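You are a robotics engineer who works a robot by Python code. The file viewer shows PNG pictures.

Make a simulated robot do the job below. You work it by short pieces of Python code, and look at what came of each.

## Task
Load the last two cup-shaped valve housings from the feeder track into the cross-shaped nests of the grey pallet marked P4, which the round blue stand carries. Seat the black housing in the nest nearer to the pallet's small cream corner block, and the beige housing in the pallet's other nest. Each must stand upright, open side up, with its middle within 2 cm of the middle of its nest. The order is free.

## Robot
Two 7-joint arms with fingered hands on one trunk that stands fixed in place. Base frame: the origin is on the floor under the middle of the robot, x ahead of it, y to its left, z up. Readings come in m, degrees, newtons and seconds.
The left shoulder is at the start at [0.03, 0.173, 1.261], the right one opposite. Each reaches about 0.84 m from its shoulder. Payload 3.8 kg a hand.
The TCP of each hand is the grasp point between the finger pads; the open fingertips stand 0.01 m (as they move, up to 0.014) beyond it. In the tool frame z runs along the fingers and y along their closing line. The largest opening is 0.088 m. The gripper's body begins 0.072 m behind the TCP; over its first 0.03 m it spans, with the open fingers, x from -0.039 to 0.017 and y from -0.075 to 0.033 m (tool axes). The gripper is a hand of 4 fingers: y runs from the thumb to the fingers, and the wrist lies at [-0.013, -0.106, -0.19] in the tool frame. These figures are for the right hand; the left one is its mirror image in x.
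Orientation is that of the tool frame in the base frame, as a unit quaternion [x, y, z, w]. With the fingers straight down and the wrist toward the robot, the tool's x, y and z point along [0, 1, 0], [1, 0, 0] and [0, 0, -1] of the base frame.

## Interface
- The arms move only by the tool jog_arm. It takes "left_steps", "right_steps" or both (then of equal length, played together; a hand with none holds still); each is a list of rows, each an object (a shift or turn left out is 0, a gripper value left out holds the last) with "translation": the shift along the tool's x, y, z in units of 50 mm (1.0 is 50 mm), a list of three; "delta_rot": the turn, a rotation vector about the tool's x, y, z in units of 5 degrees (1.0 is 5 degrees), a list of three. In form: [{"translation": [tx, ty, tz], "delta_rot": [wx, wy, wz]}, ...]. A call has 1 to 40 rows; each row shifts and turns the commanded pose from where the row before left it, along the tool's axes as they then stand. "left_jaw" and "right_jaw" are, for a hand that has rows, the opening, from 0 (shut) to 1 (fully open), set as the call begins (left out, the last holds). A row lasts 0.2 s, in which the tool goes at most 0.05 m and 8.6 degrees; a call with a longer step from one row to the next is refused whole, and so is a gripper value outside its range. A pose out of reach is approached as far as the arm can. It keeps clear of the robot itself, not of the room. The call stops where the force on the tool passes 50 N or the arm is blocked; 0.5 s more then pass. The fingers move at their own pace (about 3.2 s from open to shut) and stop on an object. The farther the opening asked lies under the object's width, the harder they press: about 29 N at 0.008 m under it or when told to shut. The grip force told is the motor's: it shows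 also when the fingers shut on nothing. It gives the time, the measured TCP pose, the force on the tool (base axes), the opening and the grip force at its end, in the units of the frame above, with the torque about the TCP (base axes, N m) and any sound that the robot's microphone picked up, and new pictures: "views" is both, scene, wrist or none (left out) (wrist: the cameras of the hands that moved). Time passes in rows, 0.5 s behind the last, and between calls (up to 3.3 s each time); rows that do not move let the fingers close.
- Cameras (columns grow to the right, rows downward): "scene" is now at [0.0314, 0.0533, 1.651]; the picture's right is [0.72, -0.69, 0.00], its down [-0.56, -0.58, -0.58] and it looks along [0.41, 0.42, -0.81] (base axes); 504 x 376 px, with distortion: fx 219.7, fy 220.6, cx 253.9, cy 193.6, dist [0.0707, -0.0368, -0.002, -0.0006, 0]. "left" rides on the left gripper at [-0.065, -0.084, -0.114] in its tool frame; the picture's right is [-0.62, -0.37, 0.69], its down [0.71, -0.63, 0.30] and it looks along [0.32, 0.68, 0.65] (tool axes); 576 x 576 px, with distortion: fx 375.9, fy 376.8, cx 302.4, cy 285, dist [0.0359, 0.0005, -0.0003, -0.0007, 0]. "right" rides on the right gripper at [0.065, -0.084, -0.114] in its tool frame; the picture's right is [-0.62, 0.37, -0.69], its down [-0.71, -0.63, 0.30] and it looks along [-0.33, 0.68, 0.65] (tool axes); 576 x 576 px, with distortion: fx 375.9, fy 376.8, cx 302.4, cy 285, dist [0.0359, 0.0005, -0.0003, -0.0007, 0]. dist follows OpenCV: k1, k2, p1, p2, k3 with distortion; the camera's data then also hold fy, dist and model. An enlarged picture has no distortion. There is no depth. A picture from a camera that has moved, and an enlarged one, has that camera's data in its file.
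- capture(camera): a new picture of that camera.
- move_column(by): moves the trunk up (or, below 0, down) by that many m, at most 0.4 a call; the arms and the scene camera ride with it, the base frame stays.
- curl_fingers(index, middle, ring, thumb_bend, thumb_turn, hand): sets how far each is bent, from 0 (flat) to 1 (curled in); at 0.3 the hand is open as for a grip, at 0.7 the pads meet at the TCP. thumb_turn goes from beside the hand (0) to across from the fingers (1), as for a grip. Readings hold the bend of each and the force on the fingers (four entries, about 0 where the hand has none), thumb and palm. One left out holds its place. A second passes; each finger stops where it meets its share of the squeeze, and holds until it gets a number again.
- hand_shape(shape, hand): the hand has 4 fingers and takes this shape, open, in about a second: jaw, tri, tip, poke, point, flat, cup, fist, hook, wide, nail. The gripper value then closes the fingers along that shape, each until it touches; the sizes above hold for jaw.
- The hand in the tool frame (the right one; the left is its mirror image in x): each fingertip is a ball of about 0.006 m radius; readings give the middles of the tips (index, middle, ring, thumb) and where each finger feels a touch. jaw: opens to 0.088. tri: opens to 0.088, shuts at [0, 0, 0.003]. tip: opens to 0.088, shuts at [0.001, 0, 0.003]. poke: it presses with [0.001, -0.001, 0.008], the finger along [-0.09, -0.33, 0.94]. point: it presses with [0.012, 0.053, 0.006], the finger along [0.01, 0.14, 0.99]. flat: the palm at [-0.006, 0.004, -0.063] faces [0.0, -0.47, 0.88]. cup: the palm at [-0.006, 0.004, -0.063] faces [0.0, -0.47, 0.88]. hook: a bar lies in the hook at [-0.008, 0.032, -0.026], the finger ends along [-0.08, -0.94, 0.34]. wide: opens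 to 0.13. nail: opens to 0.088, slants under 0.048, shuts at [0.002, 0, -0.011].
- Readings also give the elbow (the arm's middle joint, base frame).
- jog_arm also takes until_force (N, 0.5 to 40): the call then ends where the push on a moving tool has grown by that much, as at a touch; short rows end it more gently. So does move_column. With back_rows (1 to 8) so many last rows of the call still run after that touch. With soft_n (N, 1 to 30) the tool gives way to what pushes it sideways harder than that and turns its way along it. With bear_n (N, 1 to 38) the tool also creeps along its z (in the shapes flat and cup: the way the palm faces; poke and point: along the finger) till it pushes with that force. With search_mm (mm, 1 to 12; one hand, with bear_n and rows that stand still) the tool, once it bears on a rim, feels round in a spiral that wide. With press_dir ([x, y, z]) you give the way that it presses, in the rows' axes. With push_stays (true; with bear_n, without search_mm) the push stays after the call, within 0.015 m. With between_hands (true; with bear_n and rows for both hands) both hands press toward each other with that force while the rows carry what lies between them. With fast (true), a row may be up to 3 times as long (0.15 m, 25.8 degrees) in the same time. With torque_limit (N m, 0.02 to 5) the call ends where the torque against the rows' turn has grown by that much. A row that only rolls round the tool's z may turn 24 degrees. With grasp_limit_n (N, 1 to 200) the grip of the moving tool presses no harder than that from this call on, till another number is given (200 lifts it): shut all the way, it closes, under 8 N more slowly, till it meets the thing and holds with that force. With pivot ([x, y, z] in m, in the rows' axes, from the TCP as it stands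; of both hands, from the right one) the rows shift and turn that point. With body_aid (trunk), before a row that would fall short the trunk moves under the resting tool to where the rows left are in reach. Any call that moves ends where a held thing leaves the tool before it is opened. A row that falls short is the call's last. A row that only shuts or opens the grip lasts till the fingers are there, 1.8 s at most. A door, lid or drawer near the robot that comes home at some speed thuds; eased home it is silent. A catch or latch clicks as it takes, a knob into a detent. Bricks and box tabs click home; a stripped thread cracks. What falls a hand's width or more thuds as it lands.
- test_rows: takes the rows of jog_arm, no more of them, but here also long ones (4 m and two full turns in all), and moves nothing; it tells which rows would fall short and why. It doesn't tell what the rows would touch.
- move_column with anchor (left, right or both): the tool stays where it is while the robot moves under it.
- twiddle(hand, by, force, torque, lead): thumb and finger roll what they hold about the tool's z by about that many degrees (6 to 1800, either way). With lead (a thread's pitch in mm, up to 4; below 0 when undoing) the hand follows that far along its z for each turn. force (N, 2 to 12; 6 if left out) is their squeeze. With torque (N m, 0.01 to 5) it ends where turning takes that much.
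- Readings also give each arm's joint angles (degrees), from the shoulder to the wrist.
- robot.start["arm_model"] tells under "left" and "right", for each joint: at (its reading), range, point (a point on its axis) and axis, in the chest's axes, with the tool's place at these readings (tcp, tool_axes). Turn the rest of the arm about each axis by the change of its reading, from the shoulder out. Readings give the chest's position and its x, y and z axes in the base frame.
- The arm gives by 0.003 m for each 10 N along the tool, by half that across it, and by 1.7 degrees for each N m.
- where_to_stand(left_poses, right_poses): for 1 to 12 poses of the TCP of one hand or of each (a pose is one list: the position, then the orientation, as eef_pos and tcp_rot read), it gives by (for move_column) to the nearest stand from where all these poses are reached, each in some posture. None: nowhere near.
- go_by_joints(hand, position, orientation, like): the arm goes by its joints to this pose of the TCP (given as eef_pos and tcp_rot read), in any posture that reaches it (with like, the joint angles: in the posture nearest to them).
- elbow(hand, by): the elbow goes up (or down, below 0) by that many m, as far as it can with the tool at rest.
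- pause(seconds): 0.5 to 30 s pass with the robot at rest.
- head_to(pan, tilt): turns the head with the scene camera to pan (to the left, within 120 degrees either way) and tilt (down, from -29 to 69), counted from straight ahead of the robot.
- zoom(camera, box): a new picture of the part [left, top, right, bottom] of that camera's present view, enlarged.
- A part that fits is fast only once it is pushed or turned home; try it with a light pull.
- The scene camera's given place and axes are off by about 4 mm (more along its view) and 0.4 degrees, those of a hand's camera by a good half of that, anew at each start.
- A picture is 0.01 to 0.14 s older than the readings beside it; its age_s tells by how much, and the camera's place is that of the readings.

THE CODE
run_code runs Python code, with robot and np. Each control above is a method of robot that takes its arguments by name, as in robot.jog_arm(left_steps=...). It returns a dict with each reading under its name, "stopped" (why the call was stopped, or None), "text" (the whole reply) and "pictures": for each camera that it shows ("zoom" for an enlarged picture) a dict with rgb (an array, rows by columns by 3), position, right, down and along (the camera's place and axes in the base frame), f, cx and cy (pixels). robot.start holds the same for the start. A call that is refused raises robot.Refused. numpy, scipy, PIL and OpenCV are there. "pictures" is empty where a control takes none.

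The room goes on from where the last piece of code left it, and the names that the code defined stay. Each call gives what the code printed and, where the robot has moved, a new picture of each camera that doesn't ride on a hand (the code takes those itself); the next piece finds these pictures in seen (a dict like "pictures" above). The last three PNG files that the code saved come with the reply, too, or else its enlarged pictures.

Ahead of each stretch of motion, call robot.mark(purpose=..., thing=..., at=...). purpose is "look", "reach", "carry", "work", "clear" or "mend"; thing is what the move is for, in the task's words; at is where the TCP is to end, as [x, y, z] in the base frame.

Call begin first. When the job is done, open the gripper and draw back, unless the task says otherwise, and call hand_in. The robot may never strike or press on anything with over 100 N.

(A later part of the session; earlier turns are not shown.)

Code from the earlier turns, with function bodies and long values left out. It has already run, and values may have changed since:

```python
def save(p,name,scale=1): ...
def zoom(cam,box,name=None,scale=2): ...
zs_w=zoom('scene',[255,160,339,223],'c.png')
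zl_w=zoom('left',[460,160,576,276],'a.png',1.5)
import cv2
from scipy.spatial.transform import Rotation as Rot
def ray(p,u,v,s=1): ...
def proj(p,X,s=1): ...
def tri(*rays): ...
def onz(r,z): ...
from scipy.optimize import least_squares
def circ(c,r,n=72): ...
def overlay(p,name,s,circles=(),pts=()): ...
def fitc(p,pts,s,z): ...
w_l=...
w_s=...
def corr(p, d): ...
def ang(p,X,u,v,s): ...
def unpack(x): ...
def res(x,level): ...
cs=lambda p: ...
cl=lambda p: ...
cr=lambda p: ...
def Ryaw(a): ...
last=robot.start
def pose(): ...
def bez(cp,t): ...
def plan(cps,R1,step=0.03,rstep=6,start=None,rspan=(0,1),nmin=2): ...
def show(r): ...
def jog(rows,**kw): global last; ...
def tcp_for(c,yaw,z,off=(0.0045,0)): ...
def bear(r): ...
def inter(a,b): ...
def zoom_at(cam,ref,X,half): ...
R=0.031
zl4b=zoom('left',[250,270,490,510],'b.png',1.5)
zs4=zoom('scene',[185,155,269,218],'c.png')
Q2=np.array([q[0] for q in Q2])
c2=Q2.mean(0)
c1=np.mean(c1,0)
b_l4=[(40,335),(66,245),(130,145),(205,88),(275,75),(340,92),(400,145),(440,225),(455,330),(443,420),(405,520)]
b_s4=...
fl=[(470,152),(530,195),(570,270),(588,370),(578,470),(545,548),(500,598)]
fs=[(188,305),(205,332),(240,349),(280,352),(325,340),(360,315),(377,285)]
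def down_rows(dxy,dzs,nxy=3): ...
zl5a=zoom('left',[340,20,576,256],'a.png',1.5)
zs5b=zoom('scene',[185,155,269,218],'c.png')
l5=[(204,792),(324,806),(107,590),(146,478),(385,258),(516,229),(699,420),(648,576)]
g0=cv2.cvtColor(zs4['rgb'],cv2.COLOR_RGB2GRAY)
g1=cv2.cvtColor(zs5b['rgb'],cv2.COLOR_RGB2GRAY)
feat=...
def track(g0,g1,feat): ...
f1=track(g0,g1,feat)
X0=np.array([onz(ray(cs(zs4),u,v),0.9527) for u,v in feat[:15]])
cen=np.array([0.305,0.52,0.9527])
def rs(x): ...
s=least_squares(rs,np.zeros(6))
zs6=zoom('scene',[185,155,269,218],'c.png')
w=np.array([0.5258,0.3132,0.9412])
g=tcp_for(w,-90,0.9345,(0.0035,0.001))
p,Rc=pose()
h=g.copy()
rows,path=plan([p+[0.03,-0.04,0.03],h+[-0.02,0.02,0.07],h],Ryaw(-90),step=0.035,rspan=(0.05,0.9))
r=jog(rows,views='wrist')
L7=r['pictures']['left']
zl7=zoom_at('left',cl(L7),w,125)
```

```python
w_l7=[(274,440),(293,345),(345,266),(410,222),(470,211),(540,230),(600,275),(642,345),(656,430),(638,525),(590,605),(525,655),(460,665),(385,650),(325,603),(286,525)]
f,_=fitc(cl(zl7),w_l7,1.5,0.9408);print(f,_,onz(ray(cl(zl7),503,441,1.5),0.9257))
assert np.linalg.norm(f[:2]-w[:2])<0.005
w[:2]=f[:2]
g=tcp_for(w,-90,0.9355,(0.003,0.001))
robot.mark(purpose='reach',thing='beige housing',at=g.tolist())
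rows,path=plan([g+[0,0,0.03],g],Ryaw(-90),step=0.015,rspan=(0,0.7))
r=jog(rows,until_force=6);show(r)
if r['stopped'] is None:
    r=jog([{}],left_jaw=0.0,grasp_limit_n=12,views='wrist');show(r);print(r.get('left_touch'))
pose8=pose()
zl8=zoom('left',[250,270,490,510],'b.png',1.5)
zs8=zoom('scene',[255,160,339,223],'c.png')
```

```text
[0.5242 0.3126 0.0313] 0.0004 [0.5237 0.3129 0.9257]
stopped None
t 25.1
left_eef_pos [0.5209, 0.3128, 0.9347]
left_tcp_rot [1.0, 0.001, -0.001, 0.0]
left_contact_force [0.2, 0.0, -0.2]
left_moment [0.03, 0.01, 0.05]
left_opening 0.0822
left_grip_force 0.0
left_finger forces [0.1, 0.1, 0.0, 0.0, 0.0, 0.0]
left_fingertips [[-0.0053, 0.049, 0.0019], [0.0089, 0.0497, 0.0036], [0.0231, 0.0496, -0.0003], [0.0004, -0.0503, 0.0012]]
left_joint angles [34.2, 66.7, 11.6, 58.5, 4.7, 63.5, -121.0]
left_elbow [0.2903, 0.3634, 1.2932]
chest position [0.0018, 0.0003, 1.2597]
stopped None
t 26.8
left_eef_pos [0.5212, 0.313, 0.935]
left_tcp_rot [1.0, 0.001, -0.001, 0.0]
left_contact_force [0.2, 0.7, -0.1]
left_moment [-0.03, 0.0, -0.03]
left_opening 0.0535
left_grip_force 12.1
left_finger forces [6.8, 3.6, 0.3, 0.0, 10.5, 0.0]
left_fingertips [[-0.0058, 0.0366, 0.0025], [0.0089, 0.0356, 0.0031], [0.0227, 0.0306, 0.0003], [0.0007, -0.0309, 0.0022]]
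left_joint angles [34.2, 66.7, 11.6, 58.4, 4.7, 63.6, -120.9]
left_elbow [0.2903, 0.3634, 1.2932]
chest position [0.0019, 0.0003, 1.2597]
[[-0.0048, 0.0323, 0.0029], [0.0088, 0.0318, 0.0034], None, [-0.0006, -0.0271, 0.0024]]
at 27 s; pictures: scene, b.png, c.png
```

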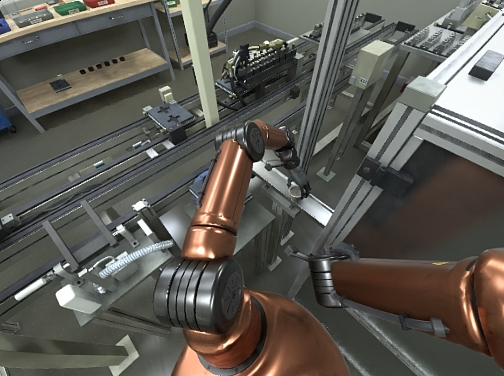

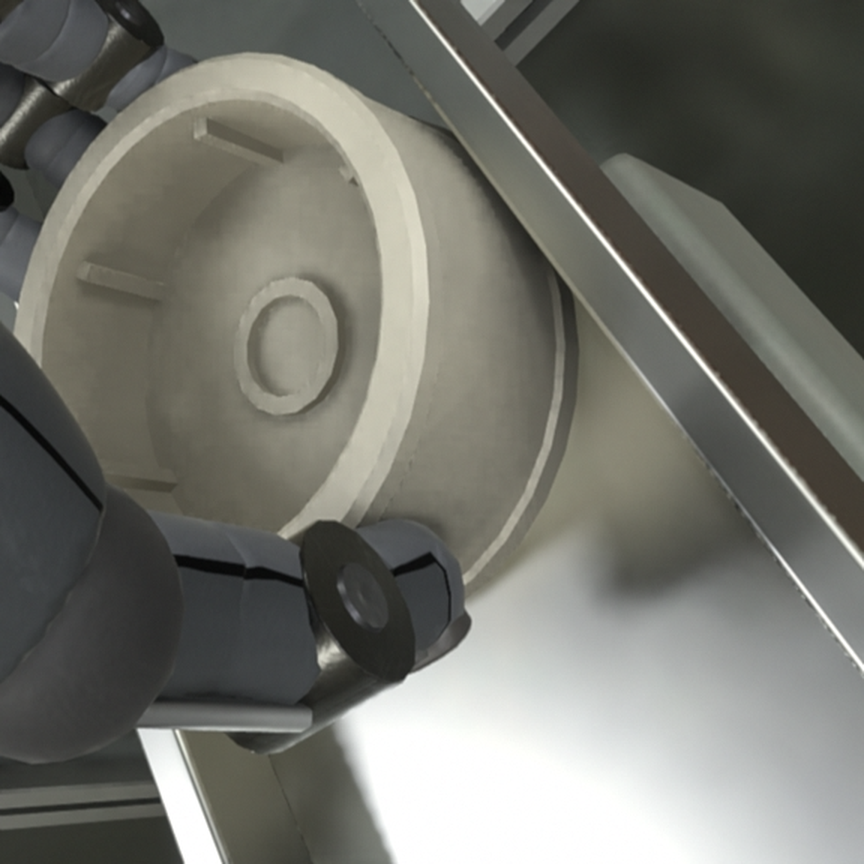

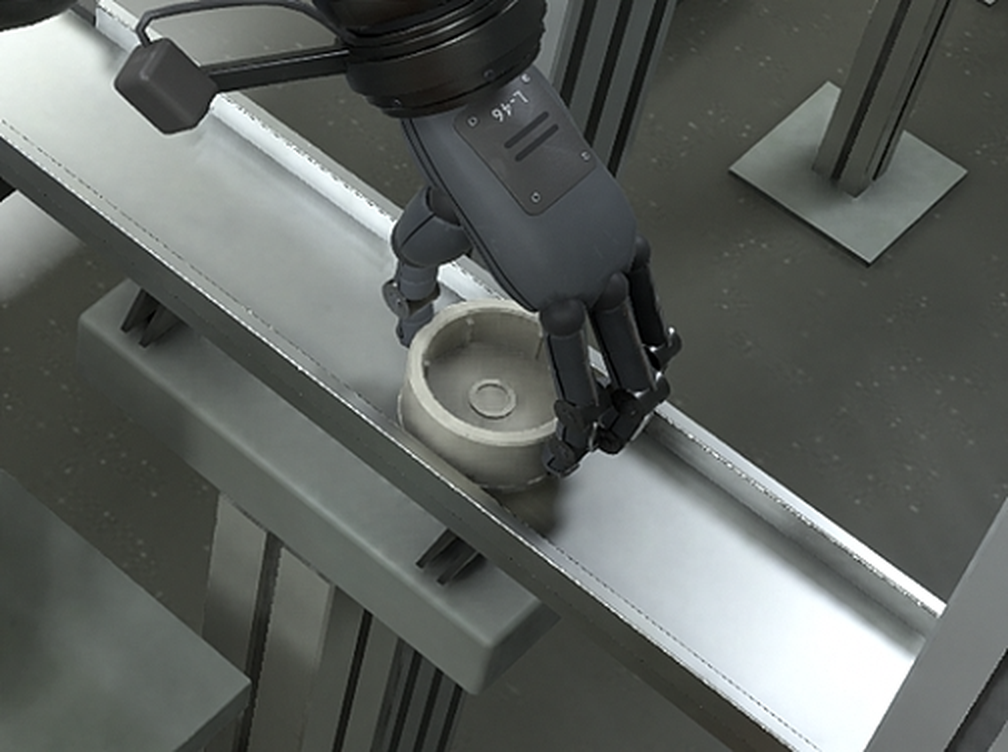

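```python
cw=onz(ray(cl(zl8),286,346,1.5),0.9255);print(cw,tri(ray(cl(zl8),286,346,1.5),ray(cs(zs8),492,398,2)))
off=pose8[1].inv().apply(cw-pose8[0]);print(off)
tg=tcp_for(c2,-65,0.974,off)
robot.mark(purpose='carry',thing='beige housing',at=tg.tolist())
p,_=pose();h=tg.copy();h[2]=1.005
rows,path=plan([p+[0,0,0.09],p+[0,0,0.13],h+[0.02,-0.015,0.06],h],Ryaw(-65),step=0.03,rspan=(0.15,0.9))
print(path.round(3))
r=jog(rows,views='wrist');show(r)
pose9=pose()
L9=r['pictures']['left'];overlay(cl(L9),'a.png',1.5,pts=Q2)
zl9=zoom('left',[250,270,490,510],'b.png',1.5)
zs9=zoom('scene',[185,155,269,218],'c.png')
```

```text
[0.5248 0.3083 0.9255] (array([0.5244, 0.3092, 0.9272]), [0.0005, 0.0005])
[0.00360959 0.00470721 0.00949279]
[[0.521 0.313 0.938]
 [0.521 0.313 0.946]
 [0.521 0.313 0.96 ]
 [0.519 0.314 0.977]
 [0.515 0.317 0.997]
 [0.503 0.325 1.016]
 [0.485 0.337 1.031]
 [0.464 0.351 1.04 ]
 [0.44  0.367 1.045]
 [0.416 0.382 1.048]
 [0.392 0.398 1.048]
 [0.369 0.414 1.046]
 [0.348 0.428 1.042]
 [0.328 0.441 1.037]
 [0.312 0.452 1.03 ]
 [0.299 0.461 1.022]
 [0.29  0.466 1.014]
 [0.286 0.469 1.008]
 [0.285 0.47  1.005]]
stopped None
t 31.1
left_eef_pos [0.2858, 0.4706, 1.007]
left_tcp_rot [0.977, 0.214, 0.0, -0.003]
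left_contact_force [-1.2, -0.2, -0.2]
left_moment [-0.03, 0.0, 0.04]
left_opening 0.0535
left_grip_force 12.2
left_finger forces [6.6, 4.3, 0.1, 0.0, 11.1, 0.0]
left_fingertips [[-0.0062, 0.0349, 0.0032], [0.0089, 0.0356, 0.0031], [0.0232, 0.029, 0.0], [0.0012, -0.0306, 0.0024]]
left_joint angles [67.2, 33.9, 8.9, 98.3, 18.3, 54.0, -139.2]
left_elbow [0.1176, 0.4365, 1.4292]
chest position [0.0018, 0.0003, 1.2603]
at 31 s; pictures: scene, a.png, b.png, c.png
```

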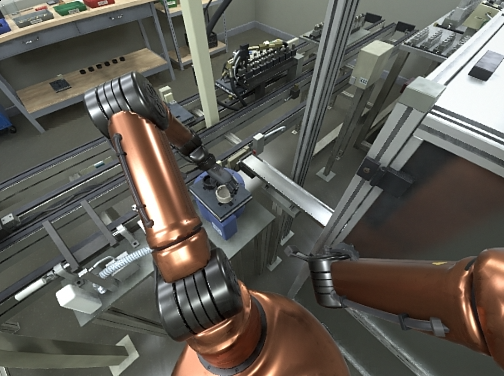

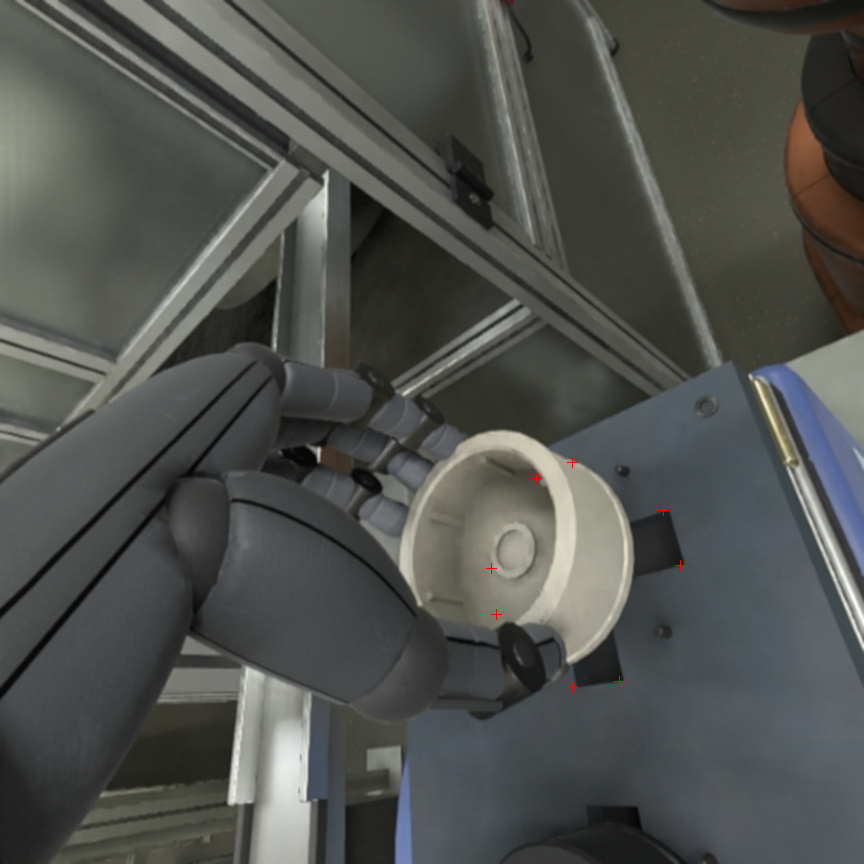

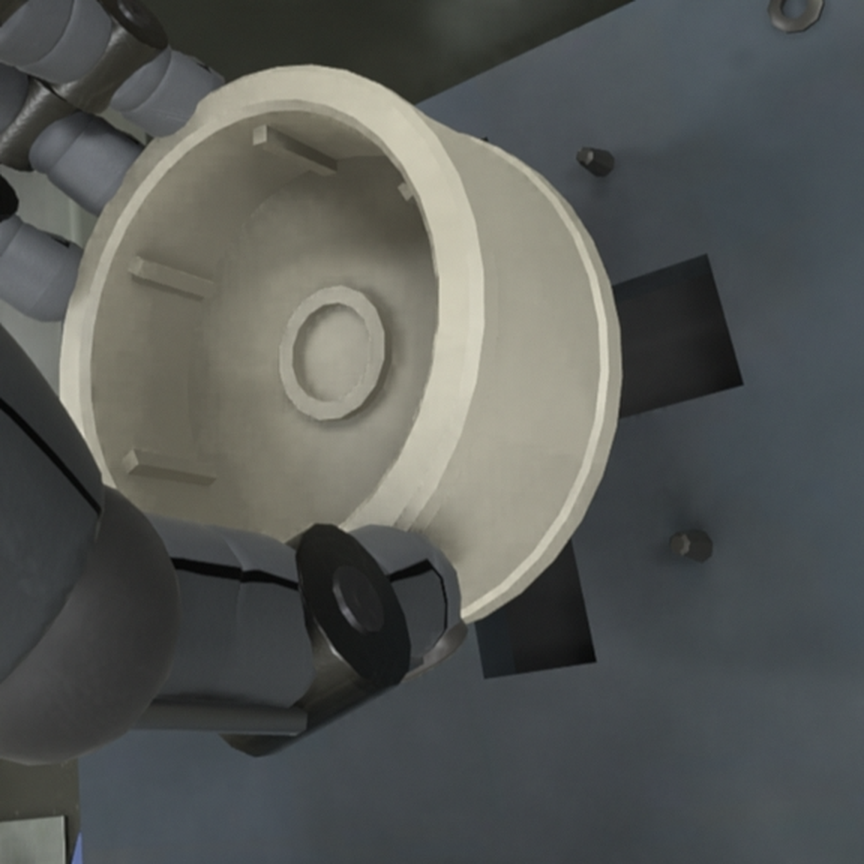

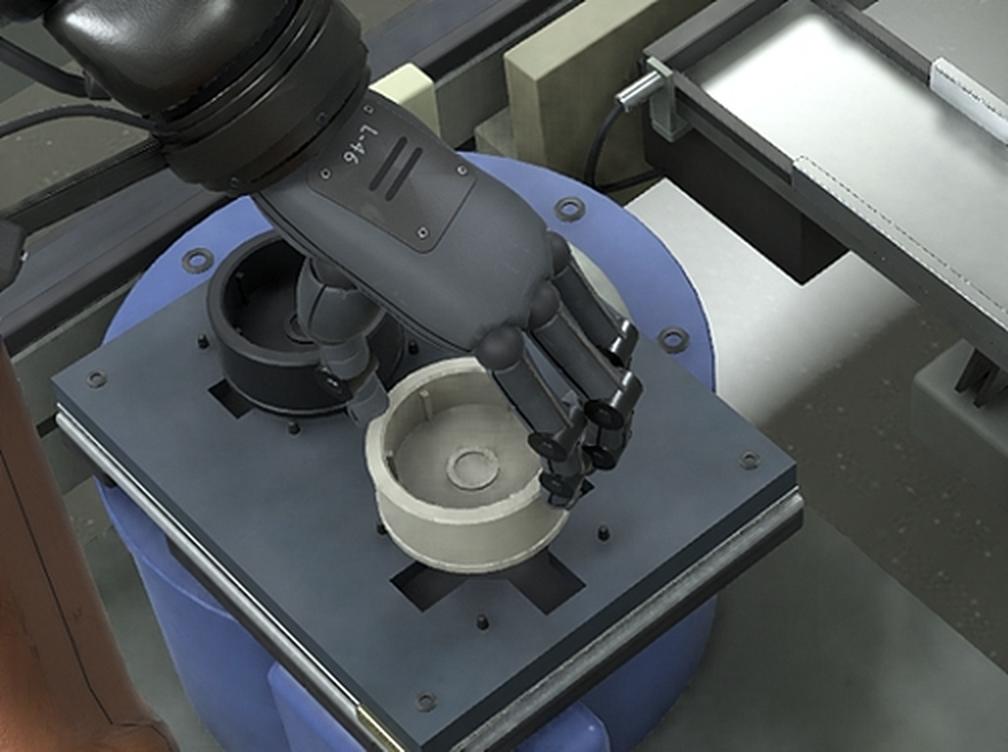

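```python
print('ring',tri(ray(cs(zs9),473,468,2),ray(cl(zl9),333,353,1.5)), 'expected',pose9[0]+pose9[1].apply(off))
n=[(6,(421,612),(708,254)),(7,(389,582),(744,385)),(1,(402,483),(597,662)),(0,(443,455),(484,679))]
cc=[]
for i,a,c in n:
    q=tri(ray(cs(zs9),*a,2),ray(cl(zl9),*c,1.5));cc.append(q[0]-(Q2[i]-c2));print(q,cc[-1])
print(np.mean(cc,0))
w_l9=[(60,380),(72,290),(105,205),(150,143),(225,88),(300,65),(375,83),(440,140),(476,230),(485,320),(468,415),(425,510),(80,450)]
w_s9=[(365,450),(372,420),(395,385),(440,361),(470,357),(540,495),(505,517),(460,525),(410,513),(377,487)]
for z in (1.005,1.007,1.009,1.011): print(z,fitc(cl(zl9),w_l9,1.5,z),fitc(cs(zs9),w_s9,2,z))
fl9=[(500,148),(560,200),(598,280),(607,380),(590,470),(550,548),(480,612)]
fs9=[(382,527),(405,555),(440,571),(475,574),(520,562),(555,540),(568,515)]
for z in (0.979,0.981,0.983,0.985): print(z,fitc(cl(zl9),fl9,1.5,z),fitc(cs(zs9),fs9,2,z))
print(last.get('left_touch'))
zl9b=zoom('left',[250,270,490,510],'b.png',1.5)
```

```text
ring (array([0.2876, 0.4687, 0.9895]), [0.0008, 0.0008]) expected [0.29103459 0.46788837 0.99748443]
(array([0.2536, 0.4593, 0.954 ]), [0.0008, 0.0008]) [0.289675  0.46755   0.9524375]
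(array([0.2539, 0.4758, 0.9531]), [0.0007, 0.0007]) [0.289775  0.46755   0.9525375]
(array([0.2814, 0.5035, 0.9524]), [0.0007, 0.0007]) [0.289975  0.46755   0.9522375]
(array([0.2986, 0.5035, 0.9515]), [0.0007, 0.0007]) [0.290175  0.46775   0.9517375]
[0.2899    0.4676    0.9522375]
1.005 (array([0.2865, 0.468 , 0.0311]), 0.0013) (array([0.2888, 0.469 , 0.0318]), 0.0006)
1.007 (array([0.2848, 0.4688, 0.0305]), 0.0013) (array([0.288 , 0.4677, 0.0317]), 0.0006)
1.009 (array([0.2832, 0.4696, 0.03  ]), 0.0013) (array([0.2872, 0.4664, 0.0316]), 0.0007)
1.011 (array([0.2815, 0.4704, 0.0294]), 0.0013) (array([0.2864, 0.4652, 0.0315]), 0.0007)
0.979 (array([0.2878, 0.4682, 0.0315]), 0.0002) (array([0.2873, 0.4683, 0.0313]), 0.0007)
0.981 (array([0.2863, 0.4689, 0.0309]), 0.0002) (array([0.2866, 0.467 , 0.0311]), 0.0006)
0.983 (array([0.2851, 0.4695, 0.0306]), 0.0001) (array([0.2858, 0.4658, 0.031 ]), 0.0007)
0.985 (array([0.2836, 0.4702, 0.0301]), 0.0002) (array([0.2851, 0.4645, 0.0309]), 0.0006)
[[-0.0062, 0.0323, 0.0027], [0.0093, 0.0313, 0.0035], None, [0.001, -0.0268, 0.003]]
at 31 s; pictures: b.png
```

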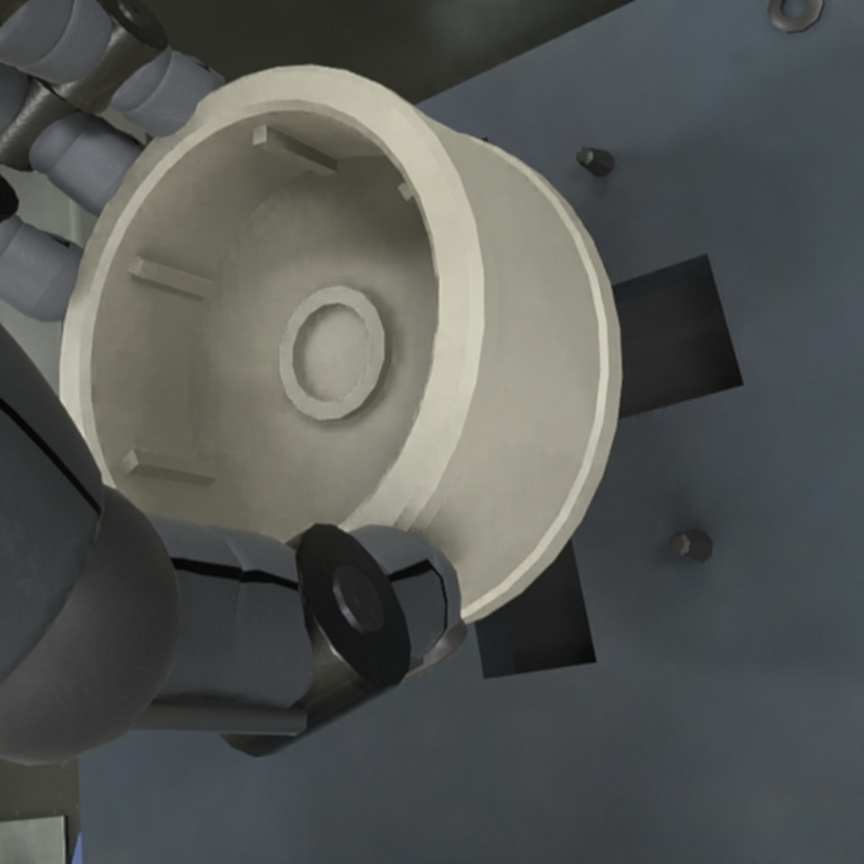

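```python
robot.mark(purpose='carry',thing='beige housing',at=(pose()[0]+[0.0024,-0.0009,-0.0255]).tolist())
r=jog(down_rows([0.0024,-0.0009],[.002,.003,.004,.004,.004,.003,.002]+[.001]*5,nxy=4),until_force=2.5,views='wrist');show(r)
zl10=zoom('left',[250,270,490,510],'b.png',1.5)
zs10=zoom('scene',[185,155,269,218],'c.png')
print((track(g0,cv2.cvtColor(zs10['rgb'],cv2.COLOR_RGB2GRAY),feat[:3])-feat[:3]).round(1))
```

```text
stopped stopped in row 12 (left hand): the force on the tool changed by as much as was asked; the commanded pose now lies on the row's line, as far along as the tool got
t 33.9
left_eef_pos [0.2874, 0.4705, 0.9833]
left_tcp_rot [0.977, 0.214, 0.0, -0.003]
left_contact_force [-0.1, -0.7, -0.1]
left_moment [-0.03, 0.0, 0.0]
left_opening 0.0533
left_grip_force 12.1
left_finger forces [6.7, 3.9, 0.1, 0.0, 10.8, 0.1]
left_fingertips [[-0.0049, 0.0348, 0.0028], [0.0089, 0.0356, 0.0031], [0.0232, 0.029, 0.0], [0.0004, -0.0315, 0.0035]]
left_joint angles [67.3, 37.5, 8.9, 97.1, 18.2, 51.9, -140.1]
left_elbow [0.1212, 0.4462, 1.41]
chest position [0.0017, 0.0003, 1.2603]
[[ 0.3 -0.1]
 [-0.1  0.2]
 [ 0.1 -0.4]]
at 34 s; pictures: scene, b.png, c.png
```

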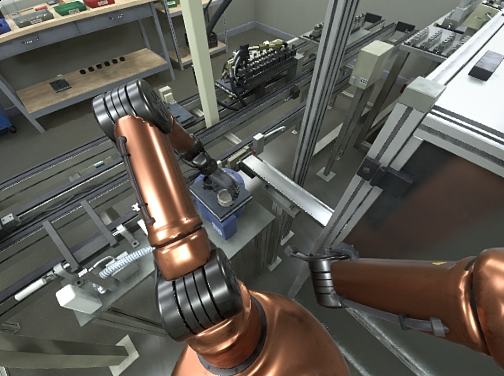

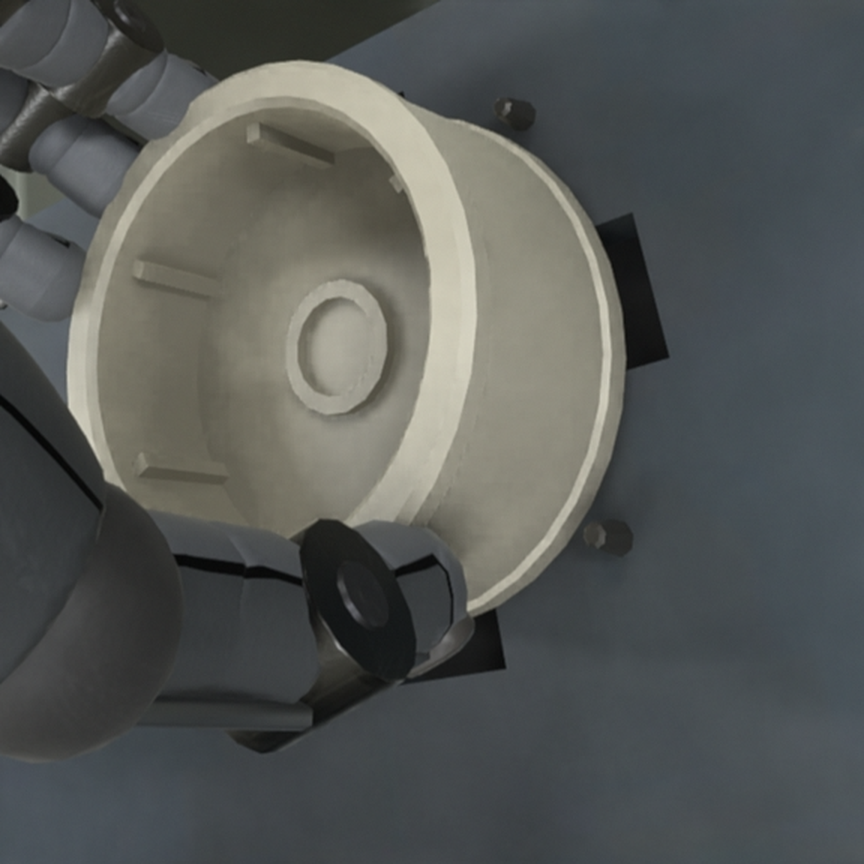

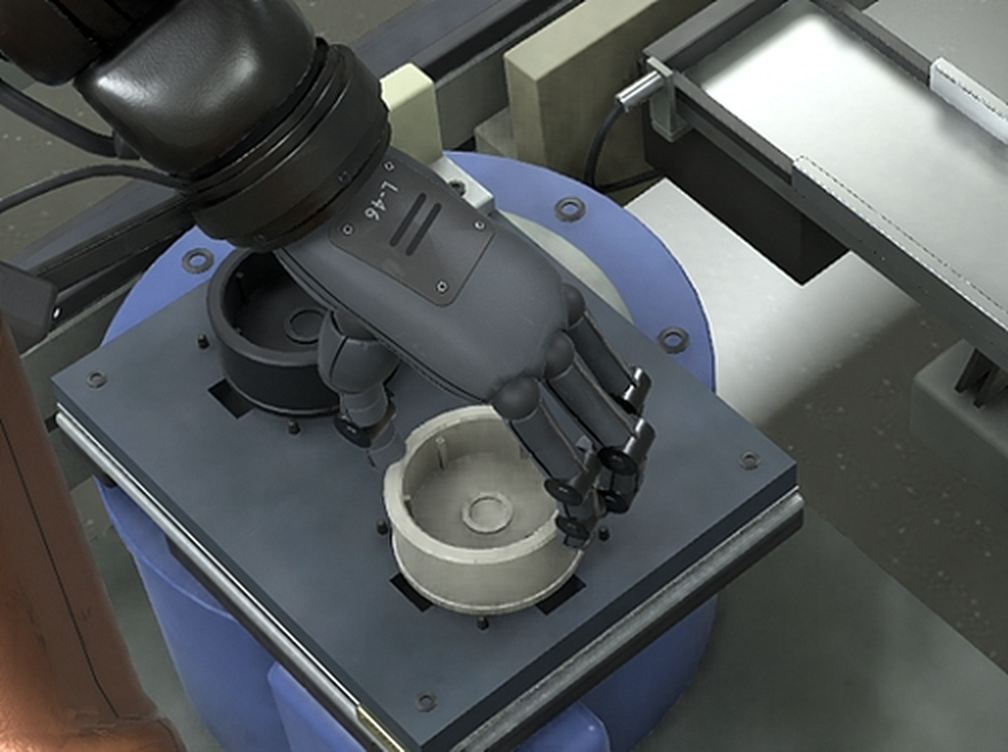

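```python
def fitcup(obs,ringobs,x0):
    def f(x):
        c=x[:3];n=np.array([x[3],x[4],1]);n/=np.linalg.norm(n);r=[]
        for p,pts,s,hh,rr in obs:
            cc=c+n*hh
            for u,v in pts:
                o,d=ray(p,u,v,s);X=o+d*((cc-o)@n)/(d@n);r.append(np.linalg.norm(X-cc)-rr)
        for p,u,v,s in ringobs:
            o,d=ray(p,u,v,s);r+=list(np.cross(c-n*0.0155-o,d))
        return np.array(r)*1000
    s=least_squares(f,x0);n=np.array([s.x[3],s.x[4],1])
    return 'rim',s.x[:3].round(4),'tilt',np.degrees(s.x[3:]).round(1),'base',(s.x[:3]-0.0275*n).round(4),np.sqrt(np.mean(s.fun**2)).round(2)
w_l10=[(67,385),(78,295),(107,205),(148,143),(222,82),(300,60),(370,80),(432,138),(468,225),(478,320),(463,415),(420,510),(85,455)]
w_s10=[(384,497),(392,465),(415,430),(455,408),(485,405),(555,538),(520,558),(478,565),(430,553),(396,528)]
fl10=[(500,142),(560,195),(600,275),(610,375),(594,465),(553,545),(483,608)]
fs10=[(398,565),(422,594),(458,611),(492,615),(535,603),(570,580),(583,555)]
print('now',fitcup([(cl(zl10),w_l10,1.5,0,.0311),(cs(zs10),w_s10,2,0,.0313),(cl(zl10),fl10,1.5,-.0245,.031),(cs(zs10),fs10,2,-.0275,.0312)],[(cl(zl10),337,346,1.5),(cs(zs10),489,513,2)],[.29,.468,.98,0,0]))
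print('before',fitcup([(cl(zl9),w_l9,1.5,0,.0311),(cs(zs9),w_s9,2,0,.0313),(cl(zl9),fl9,1.5,-.0245,.031),(cs(zs9),fs9,2,-.0275,.0312)],[(cl(zl9),333,353,1.5),(cs(zs9),473,468,2)],[.29,.468,1.0,0,0]))
print('black hover',fitcup([(cl(zl4b),b_l4,1.5,0,.0311),(cs(zs4),b_s4,2,0,.0313),(cl(zl4b),fl,1.5,-.0245,.031),(cs(zs4),fs,2,-.0245,.0312)],[(cl(zl4b),310,367,1.5),(cs(zs4),279,259,2)],[.29,.57,1.0,0,0]))
print(tri(ray(cs(zs10),421,612,2),ray(cl(zl10),633,212,1.5)),tri(ray(cs(zs10),389,582,2),ray(cl(zl10),669,358,1.5)))
```

```text
now ('rim', array([0.2902, 0.4676, 0.9809]), 'tilt', array([1.8, 0.4]), 'base', array([0.2893, 0.4674, 0.9534]), np.float64(0.47))
before ('rim', array([0.287 , 0.4687, 1.0054]), 'tilt', array([-0.2, -0.5]), 'base', array([0.2871, 0.469 , 0.9779]), np.float64(0.74))
black hover ('rim', array([0.2917, 0.5705, 1.0165]), 'tilt', array([ 1. , -0.7]), 'base', array([0.2912, 0.5709, 0.989 ]), np.float64(0.54))
(array([0.2542, 0.4595, 0.954 ]), [0.0002, 0.0002]) (array([0.2546, 0.4761, 0.953 ]), [0.0, 0.0])
at 34 s; pictures: none, as the robot has not moved
```

```python
p,Rc=pose();e=p+[0,0,0.15]
robot.mark(purpose='clear',thing='beige housing',at=e.tolist())
r=jog([{}],left_jaw=1.0);print(r['left_opening'],r['left_finger forces'],r['stopped'])
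rows,_=plan([e],Rc,step=0.03)
r=jog(rows,views='wrist');show(r)
save(r['pictures']['left'],'b.png',1.5)
zs11=zoom('scene',[185,155,269,218],'c.png')
```

```text
0.082 [0.0, 0.0, 0.0, 0.0, 0.0, 0.1] None
stopped None
t 37.6
left_eef_pos [0.2868, 0.4683, 1.1324]
left_tcp_rot [0.977, 0.214, 0.0, -0.003]
left_contact_force [0.6, 1.0, -0.3]
left_moment [0.02, 0.02, 0.0]
left_opening 0.082
left_grip_force 0.0
left_finger forces [0.1, 0.0, 0.1, 0.0, 0.0, 0.0]
left_fingertips [[-0.0052, 0.048, 0.0025], [0.0085, 0.0507, 0.0036], [0.0227, 0.05, -0.0005], [0.0, -0.0508, 0.0009]]
left_joint angles [65.5, 18.2, 10.1, 98.5, 18.1, 67.7, -131.4]
left_elbow [0.0901, 0.3891, 1.4985]
chest position [0.0017, 0.0003, 1.2603]
at 38 s; pictures: scene, b.png, c.png
```

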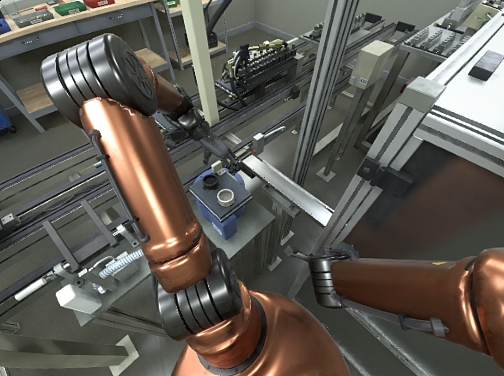

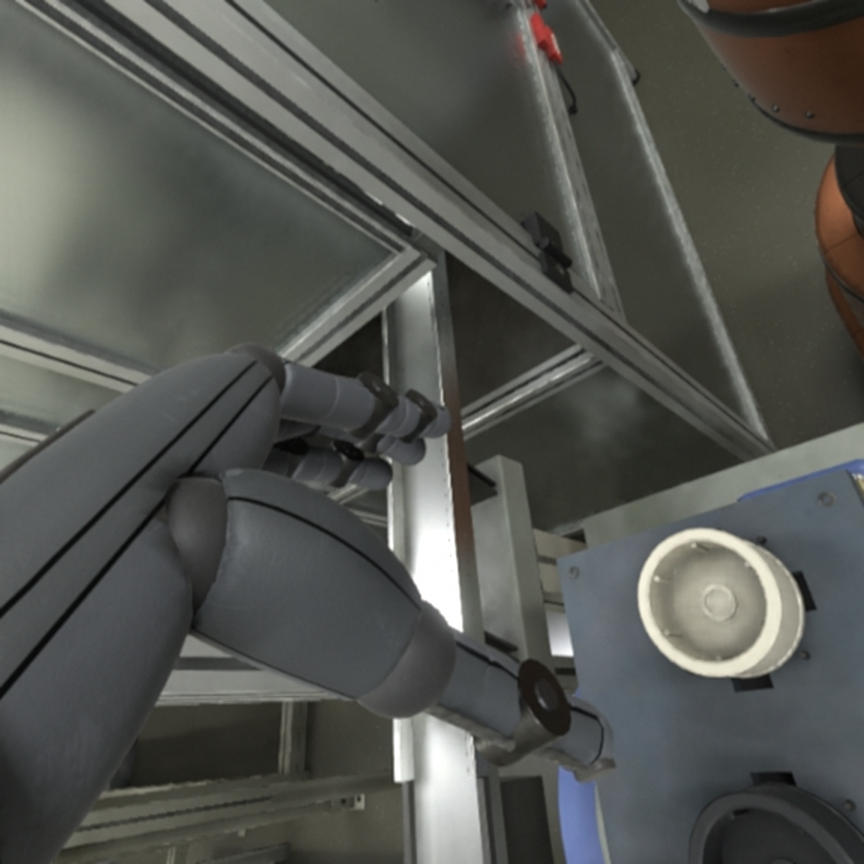

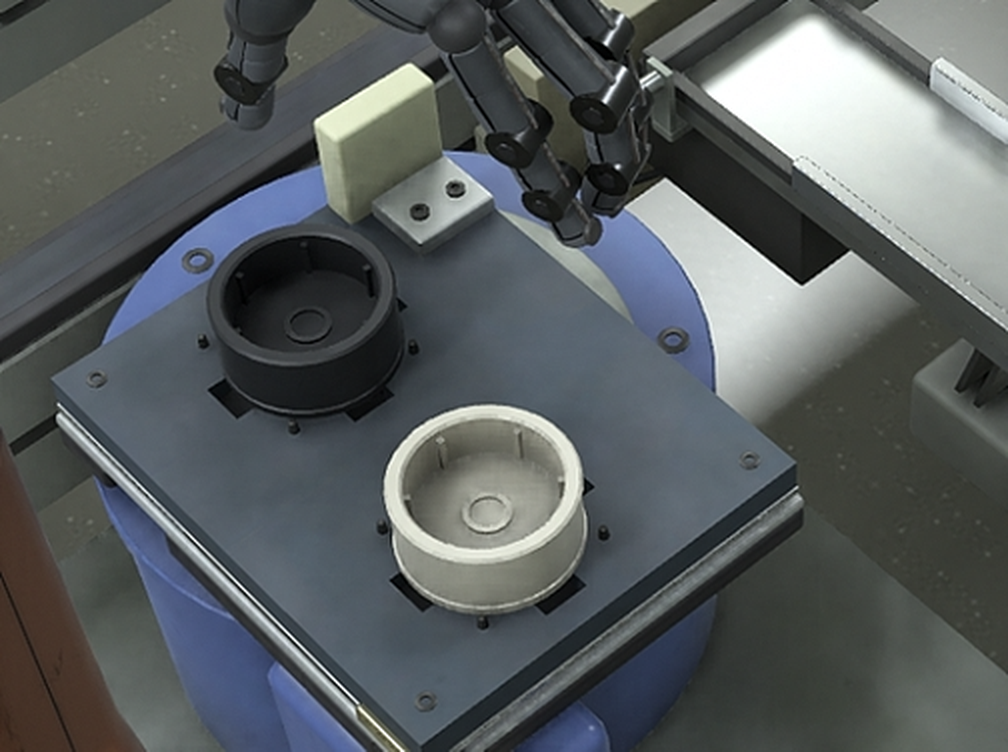

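```python
for nm,uv,c in (('black',(308,324),c1),('beige',(488,513),c2)):
    q=onz(ray(cs(zs11),*uv,2),0.9527+0.012);print(nm,q,'offset mm',(np.linalg.norm(q[:2]-c[:2])*1000).round(1))
print('pallet shift px',(track(g0,cv2.cvtColor(zs11['rgb'],cv2.COLOR_RGB2GRAY),feat[:3])-feat[:3]).round(1))
overlay(cs(zs11),'a.png',2,[([c1[0],c1[1],0.9802],0.031,'red'),([c2[0],c2[1],0.9802],0.031,'red')])
```

```text
black [0.2961 0.5692 0.9647] offset mm 2.2
beige [0.2901 0.4678 0.9647] offset mm 0.5
pallet shift px [[ 0.3 -0.1]
 [-0.1  0. ]
 [ 0.1 -0.4]]
at 38 s; pictures: a.png
```

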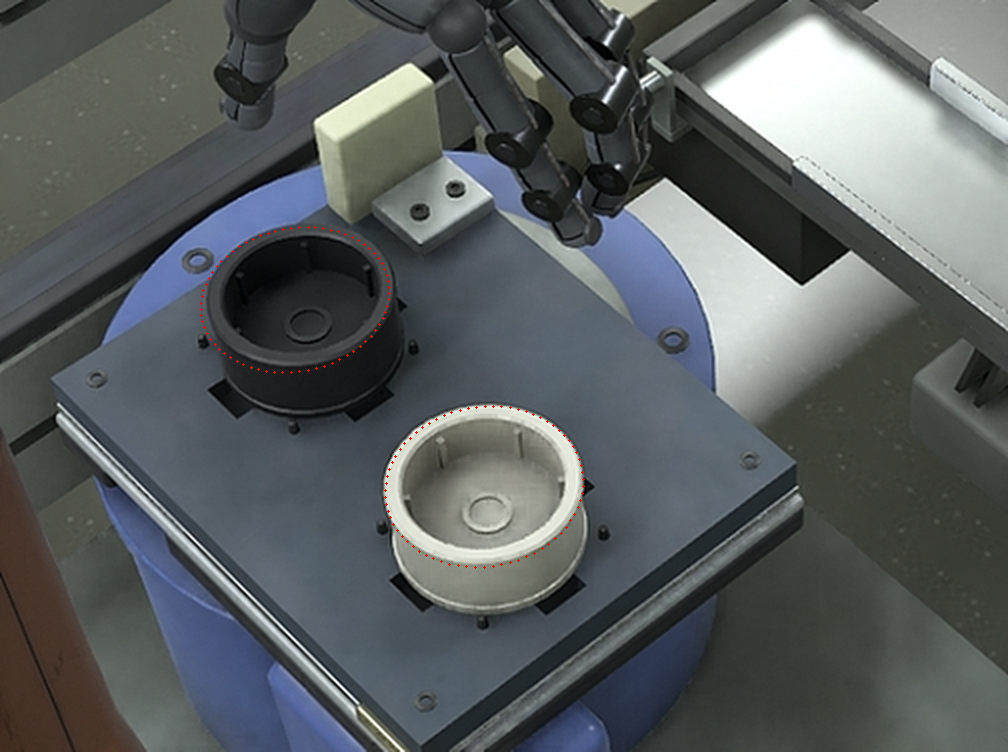

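Request:
hand_in()

```text
Handed in.
```

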